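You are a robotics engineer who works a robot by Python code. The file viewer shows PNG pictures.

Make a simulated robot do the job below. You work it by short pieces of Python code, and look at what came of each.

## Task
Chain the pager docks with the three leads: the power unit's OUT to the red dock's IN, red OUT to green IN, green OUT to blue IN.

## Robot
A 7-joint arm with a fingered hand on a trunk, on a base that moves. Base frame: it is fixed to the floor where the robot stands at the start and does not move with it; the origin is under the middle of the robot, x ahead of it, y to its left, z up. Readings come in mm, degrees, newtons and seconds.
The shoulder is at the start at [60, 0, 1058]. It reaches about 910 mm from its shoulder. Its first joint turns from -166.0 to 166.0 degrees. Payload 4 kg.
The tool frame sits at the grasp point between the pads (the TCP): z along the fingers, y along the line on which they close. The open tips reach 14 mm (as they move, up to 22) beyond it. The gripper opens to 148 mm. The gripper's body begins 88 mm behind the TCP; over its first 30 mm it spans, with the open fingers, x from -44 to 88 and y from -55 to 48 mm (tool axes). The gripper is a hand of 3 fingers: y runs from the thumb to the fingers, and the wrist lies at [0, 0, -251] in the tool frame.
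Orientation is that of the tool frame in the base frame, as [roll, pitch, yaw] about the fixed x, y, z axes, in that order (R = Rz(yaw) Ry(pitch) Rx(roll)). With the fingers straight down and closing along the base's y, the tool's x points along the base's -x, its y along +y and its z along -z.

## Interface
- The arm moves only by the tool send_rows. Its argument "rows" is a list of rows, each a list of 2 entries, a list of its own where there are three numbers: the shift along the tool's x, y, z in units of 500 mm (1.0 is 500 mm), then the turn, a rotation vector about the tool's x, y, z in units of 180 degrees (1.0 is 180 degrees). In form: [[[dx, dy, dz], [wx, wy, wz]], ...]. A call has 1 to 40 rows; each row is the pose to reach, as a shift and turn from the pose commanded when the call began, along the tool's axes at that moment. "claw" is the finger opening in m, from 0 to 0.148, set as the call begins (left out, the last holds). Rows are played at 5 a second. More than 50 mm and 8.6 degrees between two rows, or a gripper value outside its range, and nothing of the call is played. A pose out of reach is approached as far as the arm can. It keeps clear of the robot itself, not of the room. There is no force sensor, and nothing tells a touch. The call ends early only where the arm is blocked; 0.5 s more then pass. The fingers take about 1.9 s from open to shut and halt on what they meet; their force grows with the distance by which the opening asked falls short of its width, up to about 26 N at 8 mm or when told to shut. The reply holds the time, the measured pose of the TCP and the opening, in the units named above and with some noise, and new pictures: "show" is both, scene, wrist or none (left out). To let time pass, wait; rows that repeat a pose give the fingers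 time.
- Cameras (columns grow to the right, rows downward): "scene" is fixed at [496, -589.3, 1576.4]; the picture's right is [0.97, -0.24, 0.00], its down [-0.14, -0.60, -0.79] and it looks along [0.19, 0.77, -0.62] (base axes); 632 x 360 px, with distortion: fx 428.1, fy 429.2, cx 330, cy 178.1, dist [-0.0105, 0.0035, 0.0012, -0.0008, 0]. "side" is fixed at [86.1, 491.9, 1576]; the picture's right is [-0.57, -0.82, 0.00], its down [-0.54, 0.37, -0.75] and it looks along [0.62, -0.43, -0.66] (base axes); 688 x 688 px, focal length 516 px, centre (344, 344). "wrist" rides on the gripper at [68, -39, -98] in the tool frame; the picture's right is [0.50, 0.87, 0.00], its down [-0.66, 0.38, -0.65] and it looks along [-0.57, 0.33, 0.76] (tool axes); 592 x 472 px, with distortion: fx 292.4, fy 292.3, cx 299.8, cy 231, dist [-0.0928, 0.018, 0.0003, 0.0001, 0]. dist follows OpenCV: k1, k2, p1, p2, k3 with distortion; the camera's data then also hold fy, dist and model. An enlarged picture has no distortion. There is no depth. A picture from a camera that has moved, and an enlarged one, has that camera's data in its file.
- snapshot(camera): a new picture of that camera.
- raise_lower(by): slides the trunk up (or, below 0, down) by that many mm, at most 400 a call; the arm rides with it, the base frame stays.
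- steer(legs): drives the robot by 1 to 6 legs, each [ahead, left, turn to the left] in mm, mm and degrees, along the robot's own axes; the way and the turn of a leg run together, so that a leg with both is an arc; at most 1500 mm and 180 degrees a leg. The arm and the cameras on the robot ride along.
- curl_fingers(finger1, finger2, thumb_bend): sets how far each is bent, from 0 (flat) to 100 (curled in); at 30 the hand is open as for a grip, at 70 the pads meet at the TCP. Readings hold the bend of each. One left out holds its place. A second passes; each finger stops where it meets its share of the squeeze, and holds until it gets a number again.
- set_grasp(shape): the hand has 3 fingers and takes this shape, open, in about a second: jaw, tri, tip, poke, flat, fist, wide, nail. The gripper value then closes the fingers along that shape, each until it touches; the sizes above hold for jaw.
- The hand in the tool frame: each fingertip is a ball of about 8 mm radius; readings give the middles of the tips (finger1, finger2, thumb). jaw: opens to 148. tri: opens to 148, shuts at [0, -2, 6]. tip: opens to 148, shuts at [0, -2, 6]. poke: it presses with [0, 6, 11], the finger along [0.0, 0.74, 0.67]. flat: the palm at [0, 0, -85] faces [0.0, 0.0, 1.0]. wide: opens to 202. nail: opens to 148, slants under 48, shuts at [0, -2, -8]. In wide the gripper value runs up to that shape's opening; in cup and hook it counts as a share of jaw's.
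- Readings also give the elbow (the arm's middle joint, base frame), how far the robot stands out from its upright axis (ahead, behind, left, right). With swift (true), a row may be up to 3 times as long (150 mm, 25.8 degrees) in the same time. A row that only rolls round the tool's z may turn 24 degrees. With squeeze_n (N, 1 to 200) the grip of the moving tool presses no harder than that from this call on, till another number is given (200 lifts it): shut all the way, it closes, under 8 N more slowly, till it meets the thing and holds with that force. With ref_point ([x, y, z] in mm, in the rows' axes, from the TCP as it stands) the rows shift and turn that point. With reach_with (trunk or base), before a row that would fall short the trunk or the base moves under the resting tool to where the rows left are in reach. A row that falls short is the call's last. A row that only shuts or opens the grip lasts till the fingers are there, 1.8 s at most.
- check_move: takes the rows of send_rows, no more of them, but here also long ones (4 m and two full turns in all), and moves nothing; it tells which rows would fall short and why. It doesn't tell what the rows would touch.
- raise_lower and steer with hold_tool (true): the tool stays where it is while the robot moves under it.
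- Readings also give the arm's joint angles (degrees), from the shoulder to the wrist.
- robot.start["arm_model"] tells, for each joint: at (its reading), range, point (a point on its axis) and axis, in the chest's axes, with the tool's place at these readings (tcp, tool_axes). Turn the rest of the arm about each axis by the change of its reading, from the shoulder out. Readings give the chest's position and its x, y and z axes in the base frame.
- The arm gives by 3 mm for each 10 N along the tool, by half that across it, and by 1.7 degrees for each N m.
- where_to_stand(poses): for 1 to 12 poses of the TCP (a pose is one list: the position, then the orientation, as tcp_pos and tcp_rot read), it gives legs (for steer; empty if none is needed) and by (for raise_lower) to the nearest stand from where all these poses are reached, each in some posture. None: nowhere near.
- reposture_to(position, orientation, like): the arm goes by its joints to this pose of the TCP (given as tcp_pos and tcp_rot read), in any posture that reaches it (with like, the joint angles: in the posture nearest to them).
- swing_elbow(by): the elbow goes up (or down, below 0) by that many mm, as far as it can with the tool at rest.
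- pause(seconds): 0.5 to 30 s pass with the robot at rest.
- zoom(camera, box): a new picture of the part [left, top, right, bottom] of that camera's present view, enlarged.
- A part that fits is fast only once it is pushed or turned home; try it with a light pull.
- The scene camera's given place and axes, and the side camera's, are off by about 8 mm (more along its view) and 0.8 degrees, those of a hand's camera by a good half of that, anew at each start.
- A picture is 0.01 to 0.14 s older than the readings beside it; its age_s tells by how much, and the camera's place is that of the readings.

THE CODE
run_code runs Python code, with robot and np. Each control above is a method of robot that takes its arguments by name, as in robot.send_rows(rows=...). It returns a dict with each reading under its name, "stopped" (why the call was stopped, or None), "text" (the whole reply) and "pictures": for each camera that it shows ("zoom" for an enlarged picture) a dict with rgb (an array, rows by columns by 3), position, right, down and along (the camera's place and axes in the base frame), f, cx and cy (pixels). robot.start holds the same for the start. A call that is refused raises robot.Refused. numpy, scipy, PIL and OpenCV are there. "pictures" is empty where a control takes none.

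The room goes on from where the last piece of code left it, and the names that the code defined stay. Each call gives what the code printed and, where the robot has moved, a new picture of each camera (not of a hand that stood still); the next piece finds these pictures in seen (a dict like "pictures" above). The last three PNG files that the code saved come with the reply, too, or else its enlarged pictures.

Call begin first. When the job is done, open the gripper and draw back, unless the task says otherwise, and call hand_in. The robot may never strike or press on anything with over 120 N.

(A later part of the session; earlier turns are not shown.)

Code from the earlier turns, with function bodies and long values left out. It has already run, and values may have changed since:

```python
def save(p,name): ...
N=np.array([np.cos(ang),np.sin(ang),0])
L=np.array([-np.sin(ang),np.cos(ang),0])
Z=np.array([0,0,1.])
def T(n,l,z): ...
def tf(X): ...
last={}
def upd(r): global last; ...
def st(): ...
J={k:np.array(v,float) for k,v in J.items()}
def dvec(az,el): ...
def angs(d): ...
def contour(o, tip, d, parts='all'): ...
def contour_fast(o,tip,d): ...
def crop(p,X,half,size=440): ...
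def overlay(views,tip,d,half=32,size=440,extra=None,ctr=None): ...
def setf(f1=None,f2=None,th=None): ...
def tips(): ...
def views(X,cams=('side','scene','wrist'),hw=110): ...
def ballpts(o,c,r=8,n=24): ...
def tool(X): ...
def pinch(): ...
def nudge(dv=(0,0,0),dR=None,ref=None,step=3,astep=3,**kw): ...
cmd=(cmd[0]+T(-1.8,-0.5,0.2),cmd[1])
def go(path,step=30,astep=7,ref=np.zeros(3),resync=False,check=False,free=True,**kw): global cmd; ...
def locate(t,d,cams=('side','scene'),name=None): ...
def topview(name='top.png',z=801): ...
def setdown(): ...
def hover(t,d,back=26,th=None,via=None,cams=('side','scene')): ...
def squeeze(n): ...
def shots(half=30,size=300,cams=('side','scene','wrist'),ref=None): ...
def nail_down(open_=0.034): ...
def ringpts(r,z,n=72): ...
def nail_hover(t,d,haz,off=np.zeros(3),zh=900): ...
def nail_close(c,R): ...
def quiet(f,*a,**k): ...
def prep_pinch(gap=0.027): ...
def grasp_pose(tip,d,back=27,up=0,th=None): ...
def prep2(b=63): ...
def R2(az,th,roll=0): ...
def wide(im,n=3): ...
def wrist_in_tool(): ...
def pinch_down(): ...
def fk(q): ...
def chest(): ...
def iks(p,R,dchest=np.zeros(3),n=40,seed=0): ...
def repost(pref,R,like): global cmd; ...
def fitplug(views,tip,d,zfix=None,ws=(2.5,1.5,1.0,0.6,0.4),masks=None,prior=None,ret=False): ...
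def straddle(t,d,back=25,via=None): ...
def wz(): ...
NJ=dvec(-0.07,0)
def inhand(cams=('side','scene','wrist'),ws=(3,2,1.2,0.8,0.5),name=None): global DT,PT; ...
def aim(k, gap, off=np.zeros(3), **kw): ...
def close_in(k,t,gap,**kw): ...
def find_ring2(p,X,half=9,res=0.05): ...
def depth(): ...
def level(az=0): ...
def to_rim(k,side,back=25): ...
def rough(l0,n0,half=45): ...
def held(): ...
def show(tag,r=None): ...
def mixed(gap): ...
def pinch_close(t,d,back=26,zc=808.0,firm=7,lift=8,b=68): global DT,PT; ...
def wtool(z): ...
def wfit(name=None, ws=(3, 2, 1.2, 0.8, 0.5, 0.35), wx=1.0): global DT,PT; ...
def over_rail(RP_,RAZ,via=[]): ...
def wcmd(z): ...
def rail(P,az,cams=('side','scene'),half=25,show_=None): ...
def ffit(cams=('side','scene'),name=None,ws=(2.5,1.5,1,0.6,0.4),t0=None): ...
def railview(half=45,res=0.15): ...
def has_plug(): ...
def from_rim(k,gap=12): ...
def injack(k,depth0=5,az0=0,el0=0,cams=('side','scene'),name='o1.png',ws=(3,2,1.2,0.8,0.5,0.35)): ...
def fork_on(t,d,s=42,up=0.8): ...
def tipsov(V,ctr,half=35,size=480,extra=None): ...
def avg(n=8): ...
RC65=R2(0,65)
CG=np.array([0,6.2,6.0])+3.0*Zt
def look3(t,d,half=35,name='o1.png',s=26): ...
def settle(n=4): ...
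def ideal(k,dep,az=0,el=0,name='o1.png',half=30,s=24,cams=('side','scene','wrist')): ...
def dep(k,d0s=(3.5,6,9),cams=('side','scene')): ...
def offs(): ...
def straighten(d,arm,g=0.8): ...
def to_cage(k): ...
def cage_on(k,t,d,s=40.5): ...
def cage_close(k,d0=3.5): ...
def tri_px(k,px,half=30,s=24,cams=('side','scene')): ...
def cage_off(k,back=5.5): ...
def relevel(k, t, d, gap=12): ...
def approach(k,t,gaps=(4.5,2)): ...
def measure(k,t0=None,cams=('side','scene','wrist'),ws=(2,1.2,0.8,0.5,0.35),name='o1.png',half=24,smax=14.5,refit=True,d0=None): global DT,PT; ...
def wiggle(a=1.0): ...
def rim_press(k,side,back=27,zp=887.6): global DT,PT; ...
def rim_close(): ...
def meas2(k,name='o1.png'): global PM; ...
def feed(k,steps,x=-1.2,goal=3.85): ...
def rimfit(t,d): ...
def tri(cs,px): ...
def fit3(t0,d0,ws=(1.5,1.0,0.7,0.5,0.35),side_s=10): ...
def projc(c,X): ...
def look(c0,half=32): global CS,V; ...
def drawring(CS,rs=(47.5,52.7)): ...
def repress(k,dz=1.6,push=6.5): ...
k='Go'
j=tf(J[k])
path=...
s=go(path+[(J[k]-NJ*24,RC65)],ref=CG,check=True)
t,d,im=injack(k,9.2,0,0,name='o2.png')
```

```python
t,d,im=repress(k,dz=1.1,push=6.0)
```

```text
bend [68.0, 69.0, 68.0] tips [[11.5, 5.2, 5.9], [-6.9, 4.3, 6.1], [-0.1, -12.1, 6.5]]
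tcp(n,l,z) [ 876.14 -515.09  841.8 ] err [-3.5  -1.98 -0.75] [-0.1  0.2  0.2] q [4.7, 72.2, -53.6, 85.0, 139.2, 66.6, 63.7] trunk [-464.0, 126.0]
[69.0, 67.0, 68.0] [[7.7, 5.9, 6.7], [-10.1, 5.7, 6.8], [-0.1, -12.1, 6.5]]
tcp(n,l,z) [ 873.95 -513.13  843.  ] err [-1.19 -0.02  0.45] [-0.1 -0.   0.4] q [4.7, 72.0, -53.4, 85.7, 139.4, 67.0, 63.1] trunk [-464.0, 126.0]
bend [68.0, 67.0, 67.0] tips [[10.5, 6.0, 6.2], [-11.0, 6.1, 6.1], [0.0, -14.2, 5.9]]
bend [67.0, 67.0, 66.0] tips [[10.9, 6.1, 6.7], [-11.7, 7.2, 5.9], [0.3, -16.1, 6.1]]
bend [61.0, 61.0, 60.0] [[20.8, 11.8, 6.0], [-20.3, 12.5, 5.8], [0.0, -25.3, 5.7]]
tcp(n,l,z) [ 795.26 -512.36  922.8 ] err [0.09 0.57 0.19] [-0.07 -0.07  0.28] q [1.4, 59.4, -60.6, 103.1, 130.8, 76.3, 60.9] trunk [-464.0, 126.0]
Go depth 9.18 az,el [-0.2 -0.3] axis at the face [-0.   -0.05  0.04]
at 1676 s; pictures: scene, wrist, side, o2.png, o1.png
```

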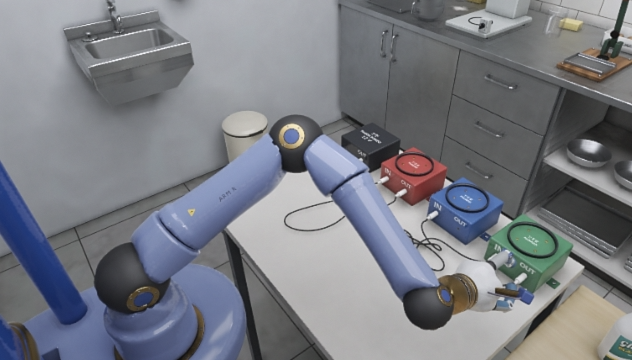

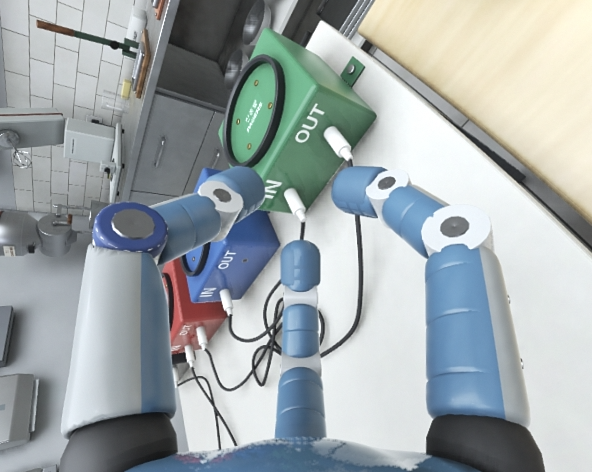

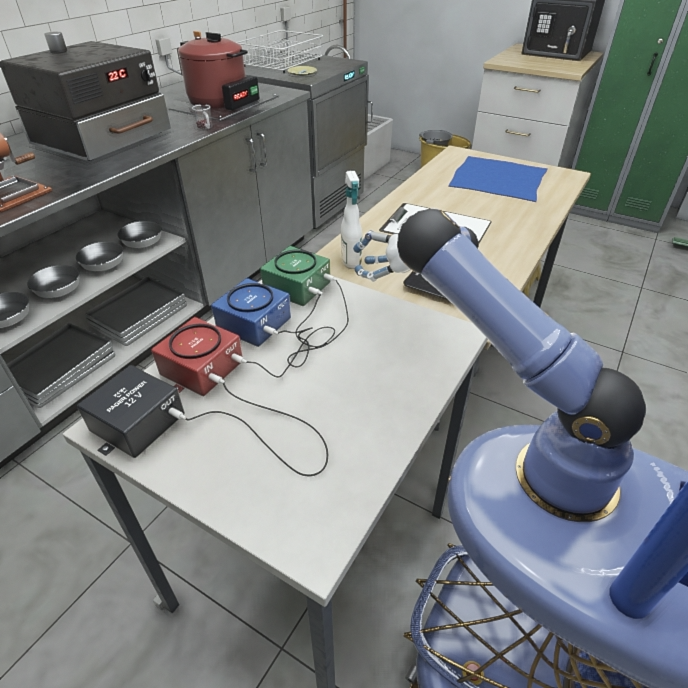

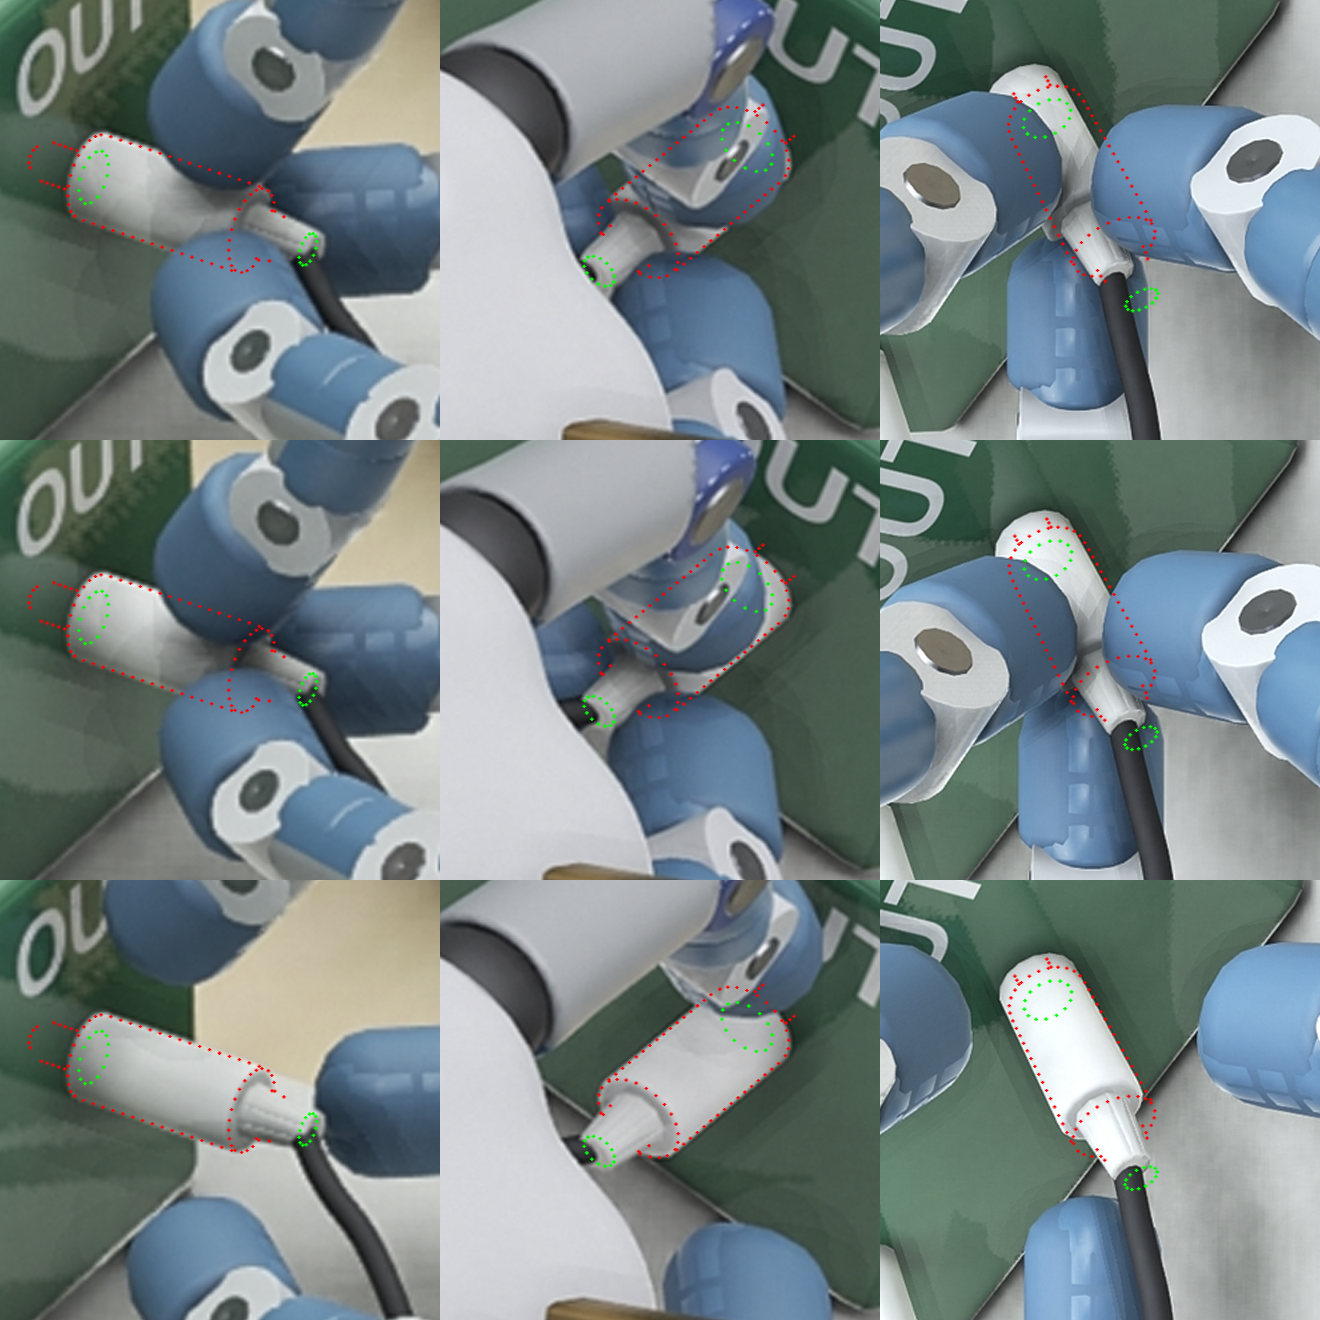

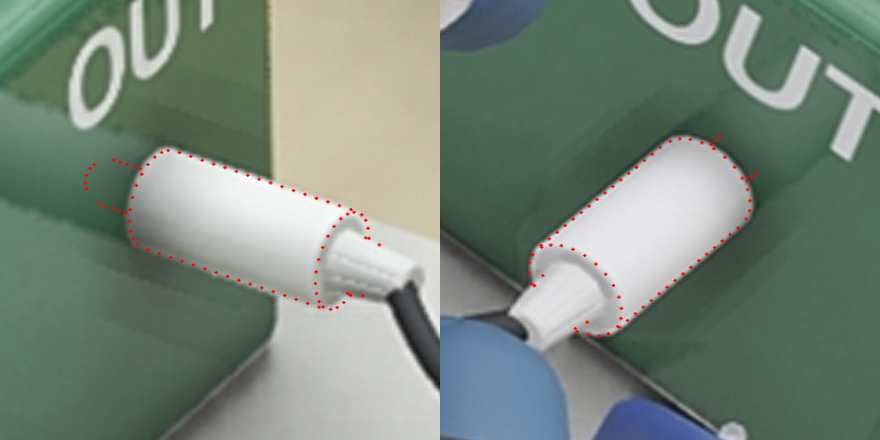

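```python
quiet(setf,48,48); quiet(settle); quiet(setf,62,62,60); settle(); squeeze(5)
go([(T(830,j[1],890),RC65)],ref=CG,step=12)
cage_on(k,t,d,s=40); cage_close(k,9.2)
nudge(Z*1.2+N*1,ref=CG,free=False,step=1.2,squeeze_n=26); setf(69.2,69.2,68.6); setf(69.6,69.6,68.9)
nudge(N*7,ref=CG,free=False,step=1.1); upd(robot.pause(seconds=1.0)); st(); print(last['bend'],last['fingertips'])
ideal(k,9.5)
```

```text
bend [62.0, 62.0, 60.0] [[19.9, 12.0, 6.4], [-19.7, 10.8, 5.9], [-0.5, -25.9, 5.9]]
every row is in reach
fingertips at the last pose, as now bent (base frame): [[1014.0, -132.0, 829.0], [998.0, -95.0, 830.0], [1021.0, -107.0, 863.0]]
tcp(n,l,z) [ 871.14 -512.32  842.2 ] err [-0.7   0.6   0.45] [ 0.    0.17 -0.07] q [4.4, 72.1, -53.6, 86.4, 140.0, 67.2, 62.9] trunk [-464.0, 126.0]
bend [68.0, 67.0, 66.0] [[9.1, 5.8, 6.1], [-10.8, 5.9, 5.9], [-0.1, -15.4, 6.2]]
bend [68.0, 67.0, 68.0] [[9.1, 5.8, 6.1], [-10.3, 5.7, 6.2], [0.1, -11.9, 5.7]]
tcp(n,l,z) [ 872.8  -513.49  842.3 ] err [ 0.16 -0.38  0.85] [ 0.   0.1 -0.1] q [4.5, 72.2, -53.5, 86.1, 140.0, 67.0, 63.0] trunk [-464.0, 126.0]
bend [68.0, 68.0, 68.0] tips [[9.1, 4.1, 6.7], [-9.4, 4.2, 7.1], [0.3, -11.8, 5.7]]
bend [69.0, 67.0, 67.0] tips [[8.2, 3.9, 8.4], [-10.8, 4.0, 8.4], [-0.1, -13.2, 6.3]]
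tcp(n,l,z) [ 875.54 -514.71  842.1 ] err [-5.1  -1.6  -0.55] [-0.1  0.4 -0.2] q [4.7, 72.3, -53.4, 85.0, 139.4, 66.1, 63.6] trunk [-464.0, 126.0]
[70.0, 67.0, 68.0] [[7.2, 5.2, 5.3], [-12.3, 5.6, 5.5], [0.0, -13.2, 6.9]]
at 1697 s; pictures: scene, wrist, side, o1.png
```

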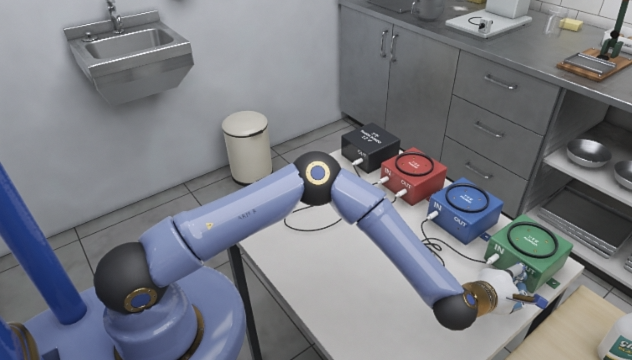

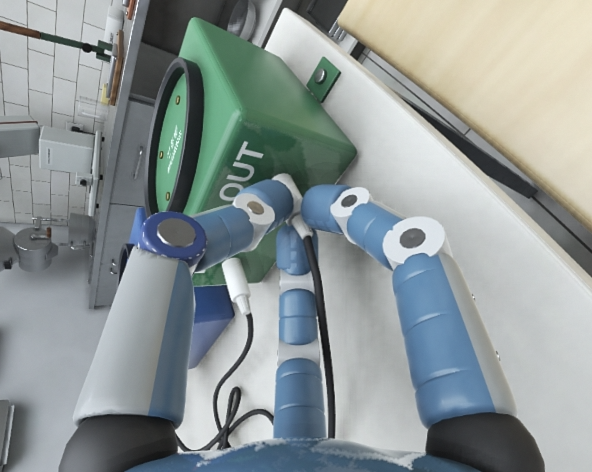

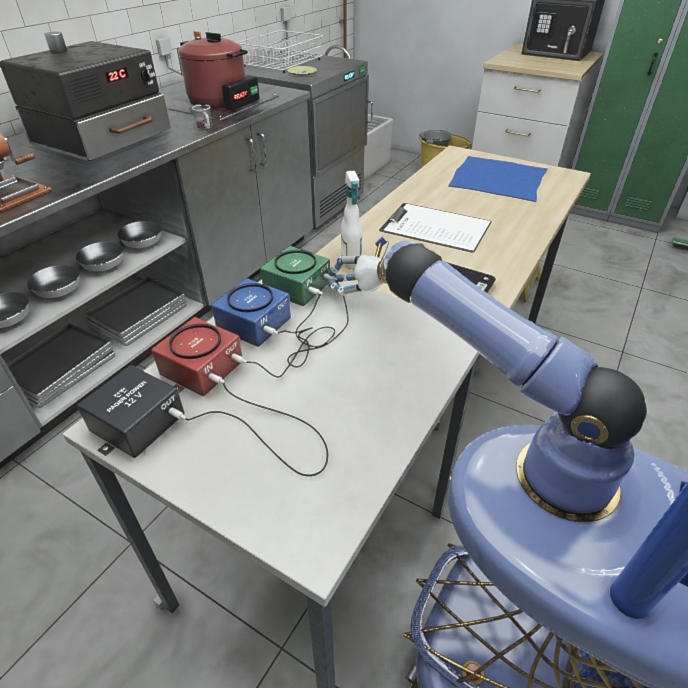

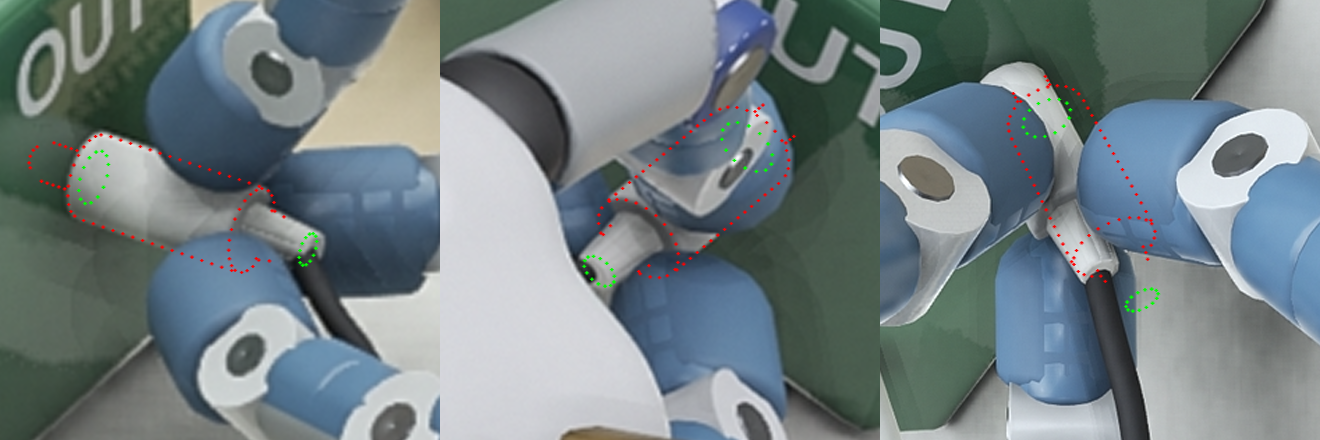

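```python
nudge(N*1.2+L*0.8,ref=CG,free=False,step=0.8); upd(robot.pause(seconds=1.0)); st(); print(last['bend'],last['fingertips'])
a=ideal(k,9.5,name=None)
nudge(-N*6.5-L*0.6,ref=CG,free=False,step=1.1); upd(robot.pause(seconds=0.5)); st()
setf(68.4,68.4,67.6); setf(67,67,66); quiet(setf,61,61,60); settle()
c=ideal(k,9.5,name=None)
p=cmd[0]+cmd[1]@CG
go([(p+Z*15-N*3,RC65),(p+Z*45-N*40,RC65),(p+Z*80-N*80,RC65)],ref=CG,step=10); st()
save(np.vstack([a,c]),'o2.png')
t,d,im=injack(k,9.4,0,0)
```

```text
off by [-6.27 -2.09 -0.45] 0.5 None
tcp(n,l,z) [ 875.61 -514.31  842.2 ] err [-6.23 -1.99 -0.45] [ 0.   0.4 -0.2] q [4.7, 72.3, -53.4, 85.0, 139.4, 66.0, 63.7] trunk [-464.0, 126.0]
[70.0, 67.0, 68.0] [[7.2, 5.2, 5.3], [-10.3, 5.3, 5.9], [-0.4, -13.0, 6.2]]
tcp(n,l,z) [ 874.85 -513.31  842.8 ] err [-0.49 -0.4   0.15] [0.1 0.1 0. ] q [4.6, 71.9, -53.2, 85.8, 139.6, 66.5, 63.1] trunk [-464.0, 126.0]
bend [70.0, 68.0, 66.0] tips [[7.7, 4.5, 4.0], [-11.8, 3.1, 4.1], [-0.2, -14.4, 5.6]]
bend [67.0, 67.0, 66.0] tips [[11.1, 7.2, 6.4], [-12.1, 5.6, 5.9], [-0.5, -16.4, 5.6]]
bend [61.0, 61.0, 60.0] [[21.3, 11.7, 5.9], [-20.6, 12.8, 6.9], [0.8, -26.8, 5.6]]
tcp(n,l,z) [ 793.7  -513.41  922.6 ] err [-1.24 -0.37 -0.04] [ 0.07 -0.   -0.  ] q [1.0, 59.6, -61.1, 103.5, 131.1, 76.3, 61.3] trunk [-464.0, 126.0]
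Go depth 8.91 az,el [-1.5 -2.2] axis at the face [0.   0.   0.07]
at 1706 s; pictures: scene, wrist, side, o2.png, o1.png
```

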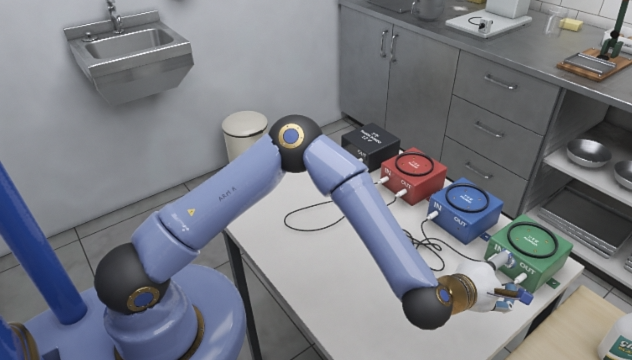

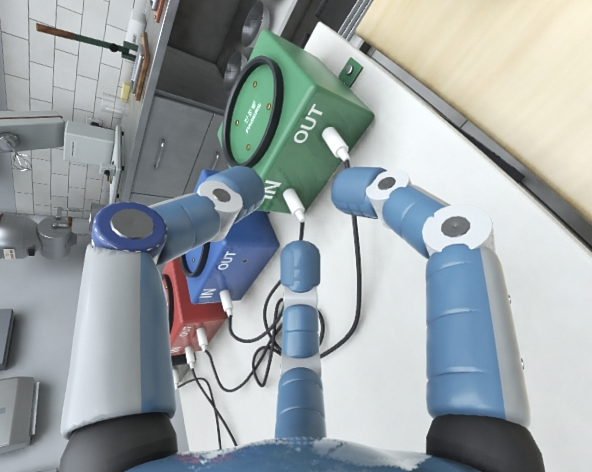

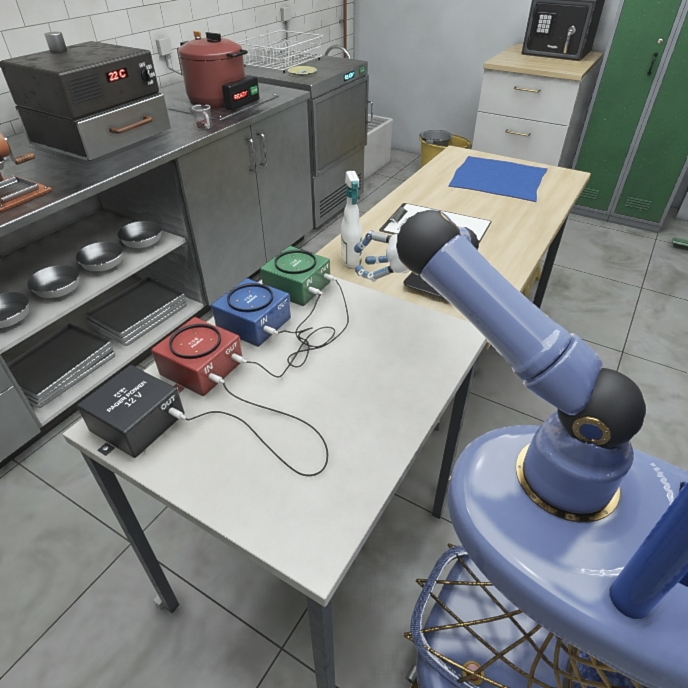

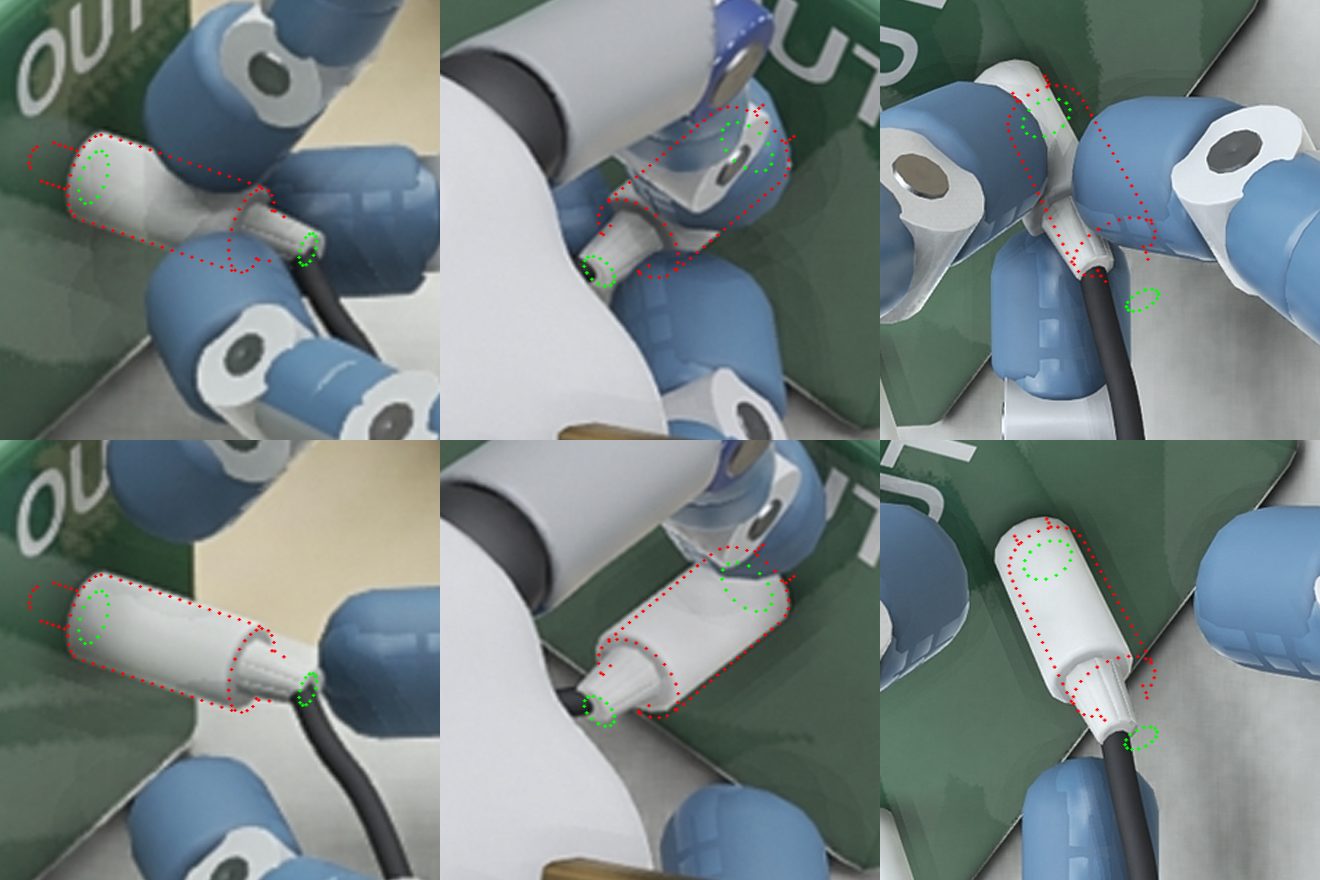

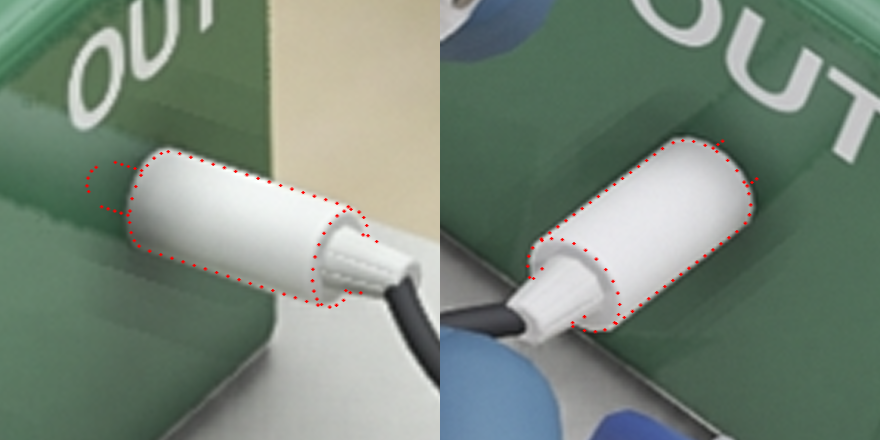

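```python
quiet(setf,48,48); quiet(settle); quiet(setf,62,62,60); settle(); squeeze(5)
go([(T(830,j[1],890),RC65)],ref=CG,step=12)
cage_on(k,J[k]+NJ*9.2,NJ,s=40); cage_close(k,9.2)
t,d,im=repress(k,dz=1.2,push=7.0)
```

```text
bend [62.0, 62.0, 60.0] [[20.0, 10.9, 6.1], [-20.3, 12.4, 5.6], [0.8, -26.8, 5.6]]
every row is in reach
fingertips at the last pose, as now bent (base frame): [[1015.0, -132.0, 829.0], [999.0, -95.0, 829.0], [1022.0, -107.0, 864.0]]
tcp(n,l,z) [ 870.77 -513.14  842.8 ] err [-1.03 -0.02  0.96] [0.07 0.1  0.  ] q [4.5, 71.5, -53.2, 86.6, 139.5, 67.0, 62.6] trunk [-464.0, 126.0]
bend [68.0, 67.0, 66.0] [[11.2, 6.1, 6.3], [-10.9, 6.2, 5.3], [0.1, -16.0, 6.6]]
bend [68.0, 68.0, 68.0] [[11.2, 6.1, 6.3], [-10.9, 6.2, 5.3], [-0.5, -12.4, 5.5]]
tcp(n,l,z) [ 872.98 -512.59  841.3 ] err [ 0.34  0.52 -0.15] [ 0.1 -0.  -0. ] q [4.6, 71.6, -53.1, 86.4, 139.6, 66.8, 62.6] trunk [-464.0, 126.0]
bend [67.0, 70.0, 69.0] tips [[11.2, 6.1, 6.3], [-7.3, 5.5, 5.5], [0.1, -11.3, 6.3]]
tcp(n,l,z) [ 876.91 -515.32  842.5 ] err [-3.73 -2.21 -0.15] [-0.3  0.1 -0.2] q [4.9, 71.8, -52.9, 85.0, 139.4, 65.7, 63.0] trunk [-464.0, 126.0]
[70.0, 65.0, 68.0] [[6.1, 5.2, 5.0], [-14.8, 4.3, 8.0], [-0.1, -11.5, 5.8]]
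tcp(n,l,z) [ 875.61 -511.35  841.7 ] err [ 0.47  1.76 -0.95] [-0.3 -0.2  0. ] q [4.3, 72.1, -53.6, 85.8, 140.1, 66.8, 63.0] trunk [-464.0, 126.0]
bend [67.0, 68.0, 67.0] tips [[16.2, -3.0, 7.5], [-10.9, 3.3, 5.9], [0.5, -13.5, 5.6]]
bend [67.0, 67.0, 67.0] tips [[12.1, 6.8, 5.7], [-12.2, 7.8, 6.0], [0.5, -15.0, 6.3]]
bend [61.0, 61.0, 61.0] [[20.9, 11.9, 6.3], [-20.7, 12.4, 5.5], [0.2, -25.9, 5.9]]
tcp(n,l,z) [ 795.37 -510.87  922.4 ] err [ 0.17  1.68 -0.19] [-0.28 -0.07 -0.07] q [1.0, 59.6, -60.6, 103.5, 131.5, 76.0, 60.6] trunk [-464.0, 126.0]
Go depth 8.88 az,el [1.7 1.5] axis at the face [-0.   -0.17  0.02]
at 1736 s; pictures: scene, wrist, side, o2.png, o1.png
```

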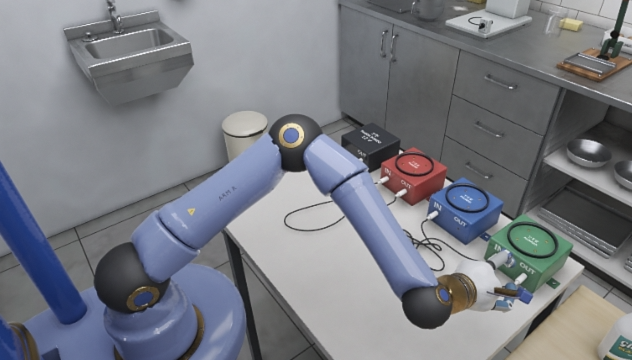

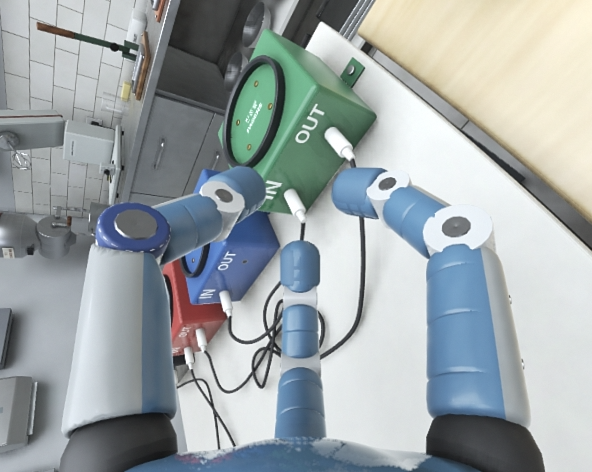

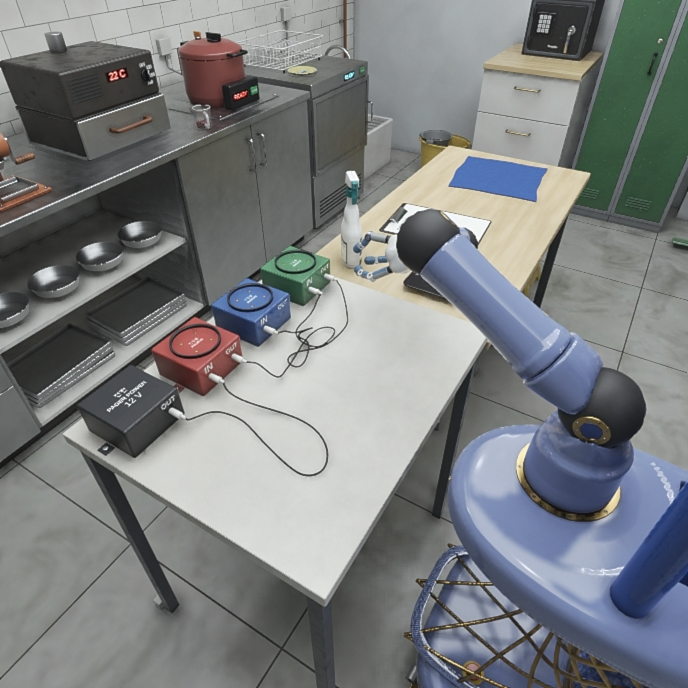

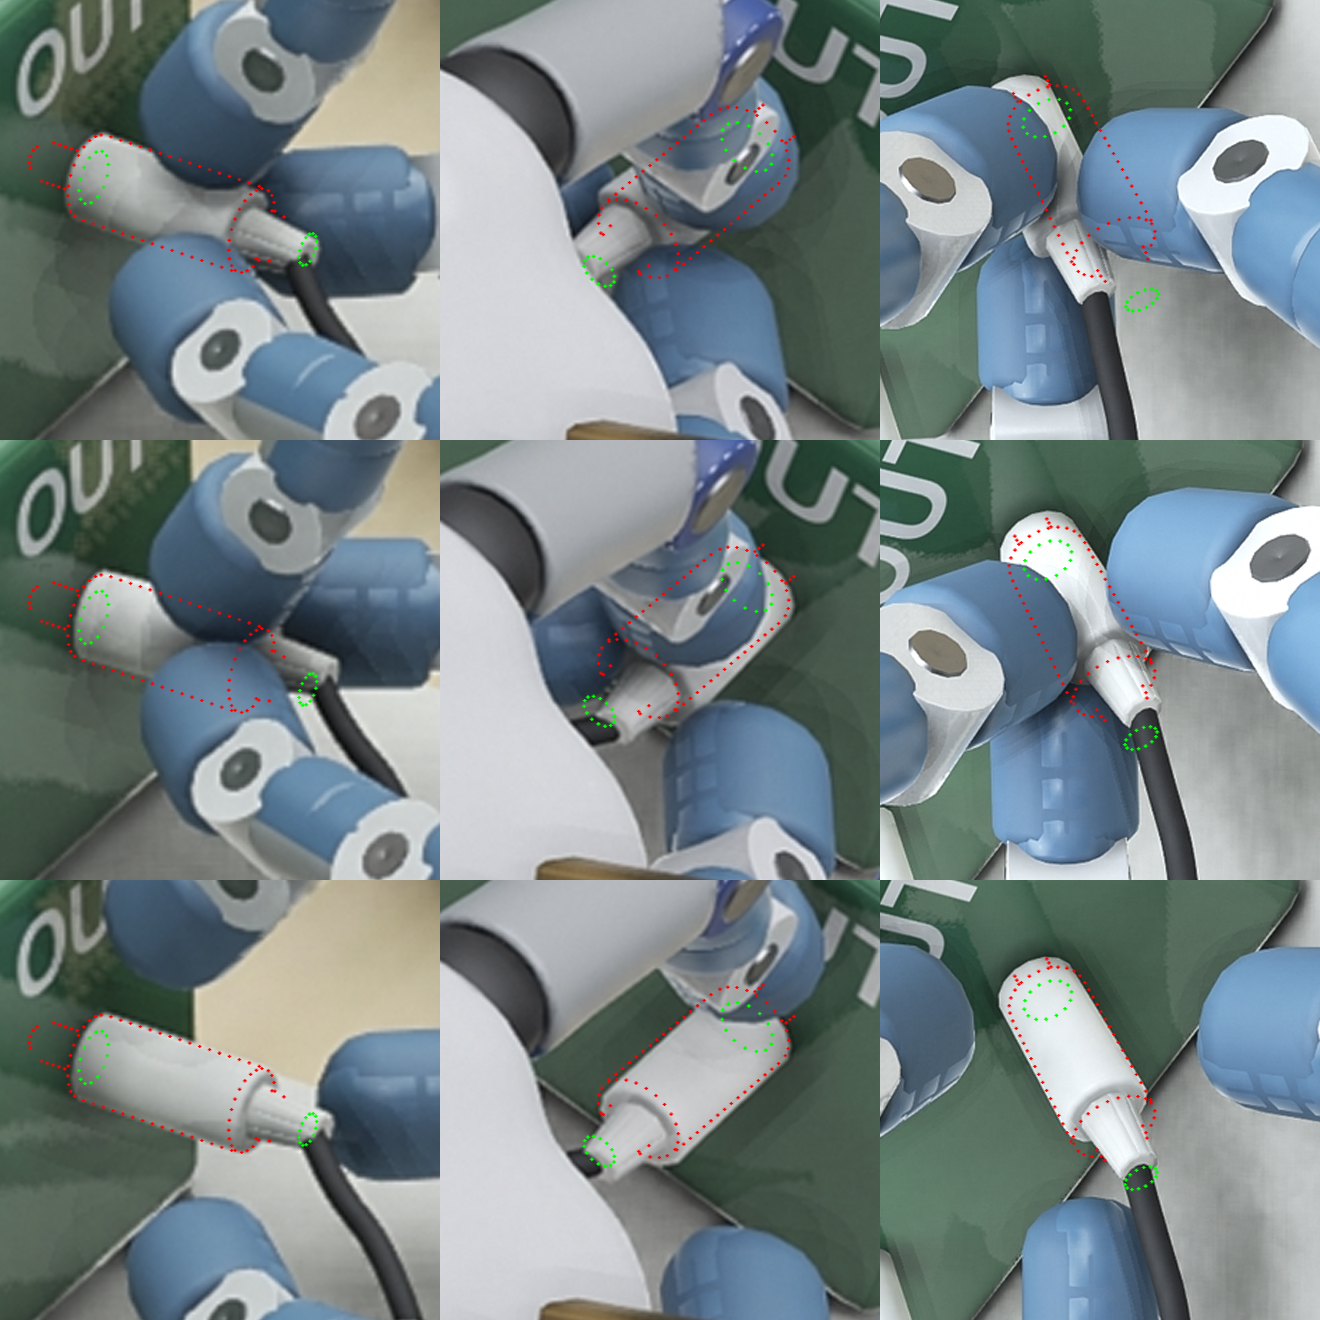

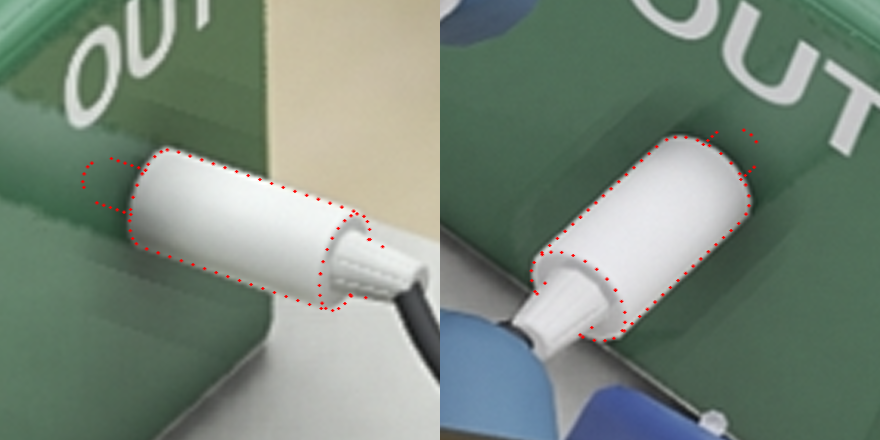

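```python
quiet(setf,48,48); quiet(settle); quiet(setf,62,62,60); settle(); squeeze(5)
go([(T(830,j[1],890),RC65)],ref=CG,step=12)
cage_on(k,J[k]+NJ*8.9,dvec(1.2,1.0),s=40); cage_close(k,8.9)
nudge(Z*1.6+N*1,ref=CG,free=False,step=1.2,squeeze_n=26); setf(69.2,69.2,68.6)
a=ideal(k,9.3,name=None)
nudge(N*4+L*1.0,ref=CG,free=False,step=1.0); upd(robot.pause(seconds=0.5)); st(); print(last['bend'],last['fingertips'])
b=ideal(k,9.3,name=None)
save(np.vstack([a,b]),'o1.png')
```

```text
bend [62.0, 62.0, 61.0] [[19.3, 12.9, 5.4], [-19.8, 11.5, 5.7], [0.2, -25.9, 5.9]]
every row is in reach
fingertips at the last pose, as now bent (base frame): [[1014.0, -133.0, 828.0], [998.0, -96.0, 828.0], [1021.0, -108.0, 862.0]]
tcp(n,l,z) [ 872.   -514.56  840.8 ] err [ 0.08 -0.41  0.06] [0.   0.21 0.  ] q [4.5, 72.5, -53.8, 86.0, 139.9, 67.2, 63.3] trunk [-464.0, 126.0]
bend [68.0, 68.0, 66.0] [[10.1, 6.5, 5.8], [-10.7, 6.0, 5.5], [0.0, -16.1, 5.9]]
bend [68.0, 67.0, 68.0] [[9.9, 4.5, 6.2], [-10.7, 6.8, 5.7], [-0.2, -10.1, 6.0]]
tcp(n,l,z) [ 872.61 -513.19  842.2 ] err [ 0.27 -0.08  0.75] [-0.1  0.2 -0. ] q [4.4, 72.4, -53.7, 86.0, 139.9, 67.1, 63.3] trunk [-464.0, 126.0]
bend [68.0, 69.0, 68.0] tips [[10.2, 5.5, 6.6], [-8.0, 5.3, 5.4], [-0.3, -11.8, 6.8]]
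tcp(n,l,z) [ 875.   -513.71  844.4 ] err [-2.34 -1.6   1.35] [-0.1  0.3 -0.1] q [4.4, 72.2, -53.7, 85.6, 139.5, 66.5, 63.7] trunk [-464.0, 126.0]
[69.0, 68.0, 68.0] [[8.2, 4.8, 6.0], [-11.5, 5.4, 5.5], [0.0, -13.2, 7.2]]
at 1756 s; pictures: scene, wrist, side, o1.png
```

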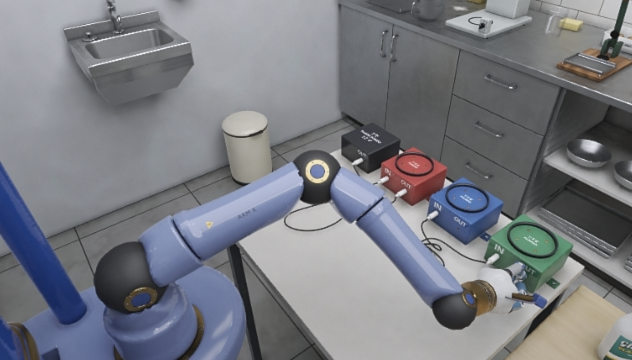

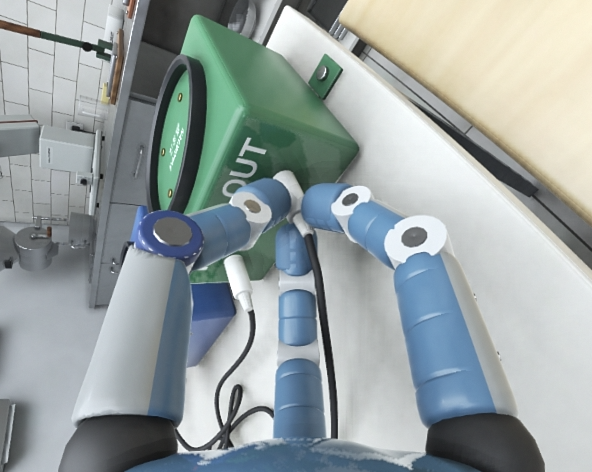

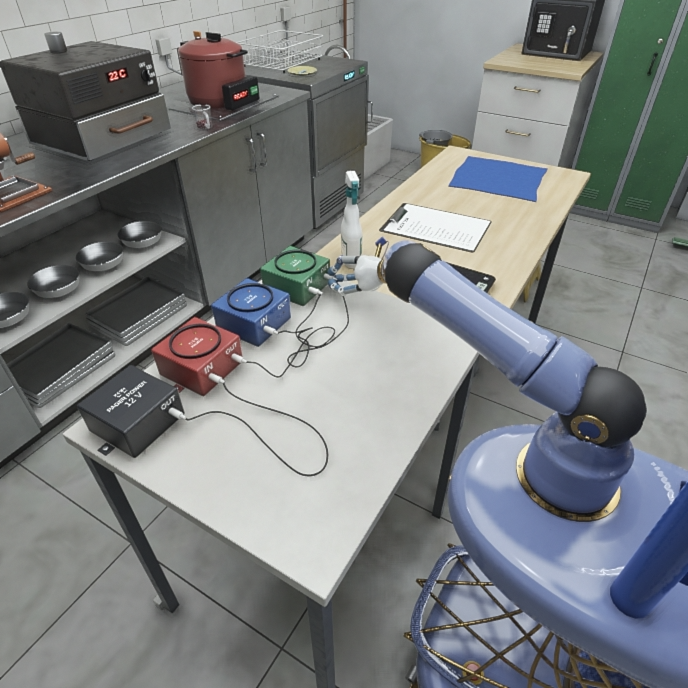

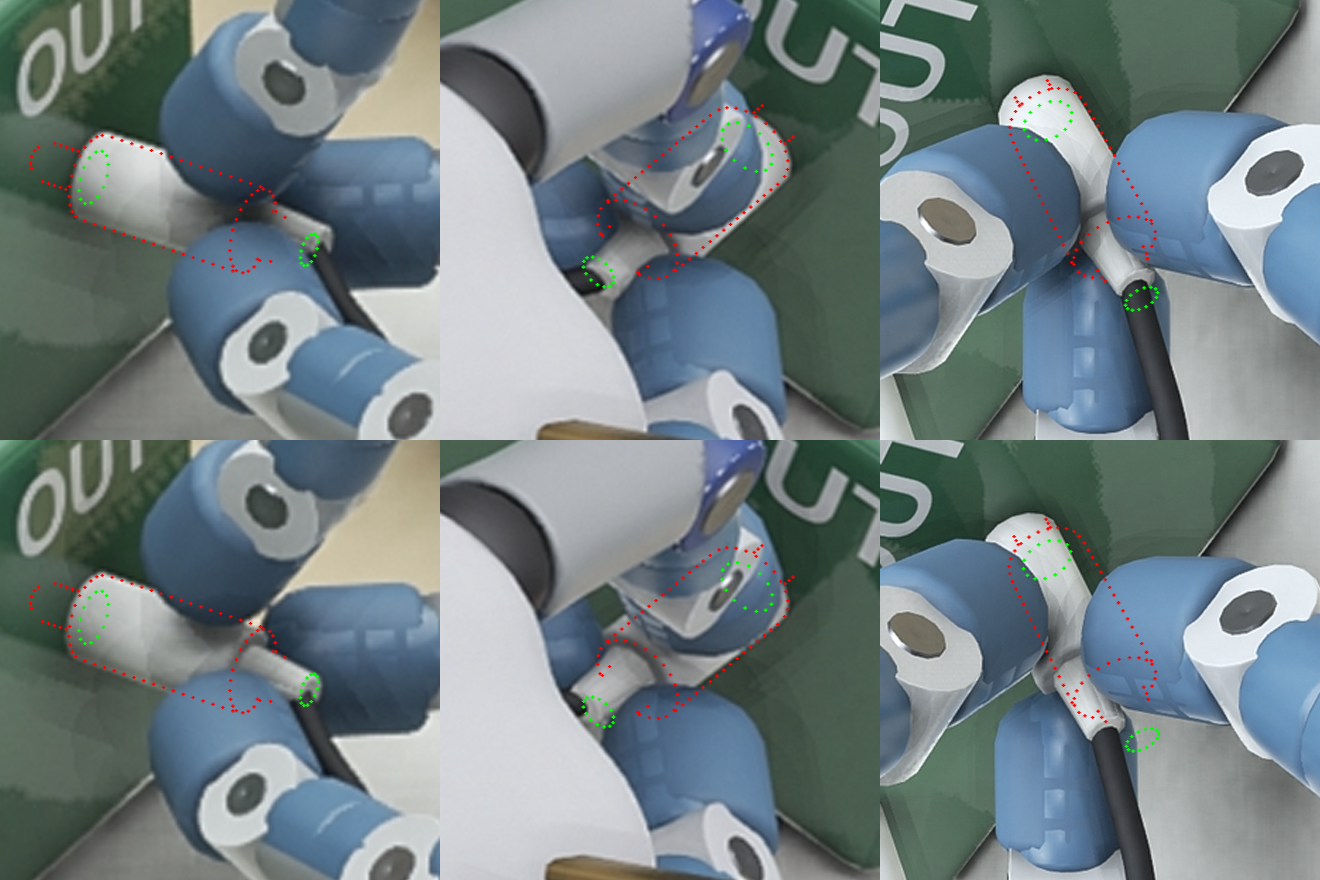

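```python
st()
print(tf(cmd[0]+cmd[1]@CG), j)
```

```text
tcp(n,l,z) [ 875.   -513.71  844.4 ] err [-2.34 -1.6   1.35] [-0.1  0.3 -0.1] q [4.4, 72.2, -53.7, 85.6, 139.5, 66.5, 63.7] trunk [-464.0, 126.0]
[ 880.16 -512.11  837.89] [ 905.76 -513.15  836.29]
at 1756 s; pictures: none, as the robot has not moved
```

```python
a=ideal('Go',9.4,name=None)
save(a,'o1.png')
print(last['bend'],last['fingertips'])
```

```text
[69.0, 68.0, 68.0] [[8.2, 4.8, 6.0], [-11.5, 5.4, 5.5], [0.0, -13.2, 7.2]]
at 1756 s; pictures: o1.png
```

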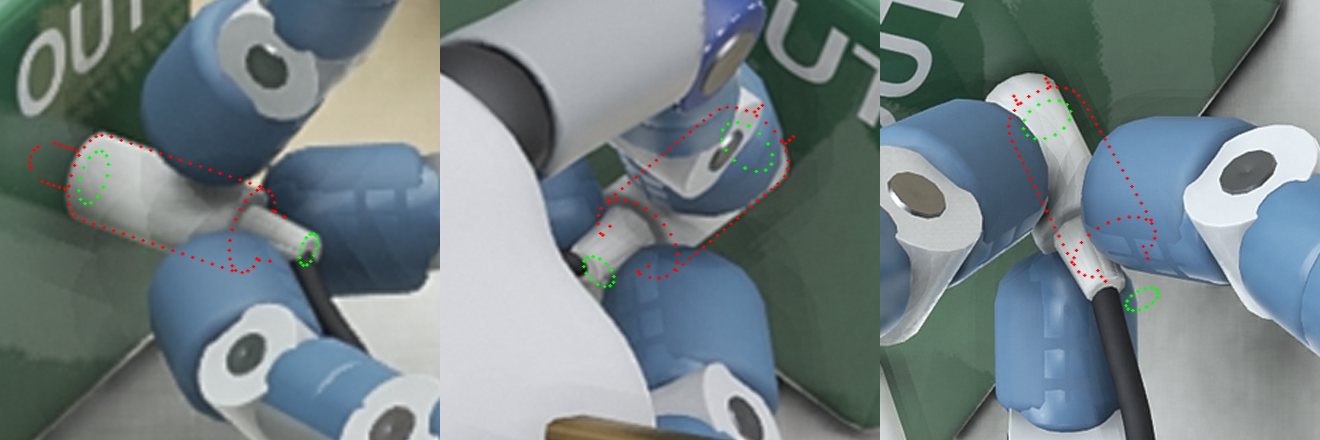

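```python
nudge(N*1.5,ref=CG,free=False,step=0.8); upd(robot.pause(seconds=1.0)); st(); print(last['bend'],last['fingertips'])
a=ideal('Go',9.4,name=None,cams=('side','scene'))
nudge(-N*4.0-L*0.7,ref=CG,free=False,step=1.0); upd(robot.pause(seconds=0.5)); st(); print(last['bend'],last['fingertips'])
b=ideal('Go',9.4,name=None,cams=('side','scene'))
save(np.vstack([a,b]),'o1.png')
```

```text
off by [-4.89 -0.03  1.15] 0.3 None
tcp(n,l,z) [ 874.69 -512.69  843.  ] err [-4.15 -0.58 -0.05] [ 0.   0.5 -0.1] q [4.3, 72.2, -53.6, 85.6, 139.4, 66.3, 63.7] trunk [-464.0, 126.0]
[67.0, 69.0, 68.0] [[10.7, 5.5, 7.5], [-8.6, 5.4, 6.6], [0.0, -12.4, 5.0]]
tcp(n,l,z) [ 874.33 -511.55  843.4 ] err [-0.52  1.27  0.35] [ 0.1  0.3 -0.1] q [4.4, 71.9, -53.5, 86.0, 139.5, 66.7, 63.4] trunk [-464.0, 126.0]
[69.0, 68.0, 67.0] [[7.8, 5.6, 6.3], [-11.1, 4.8, 6.8], [-0.4, -12.7, 5.4]]
at 1760 s; pictures: scene, wrist, side, o1.png
```

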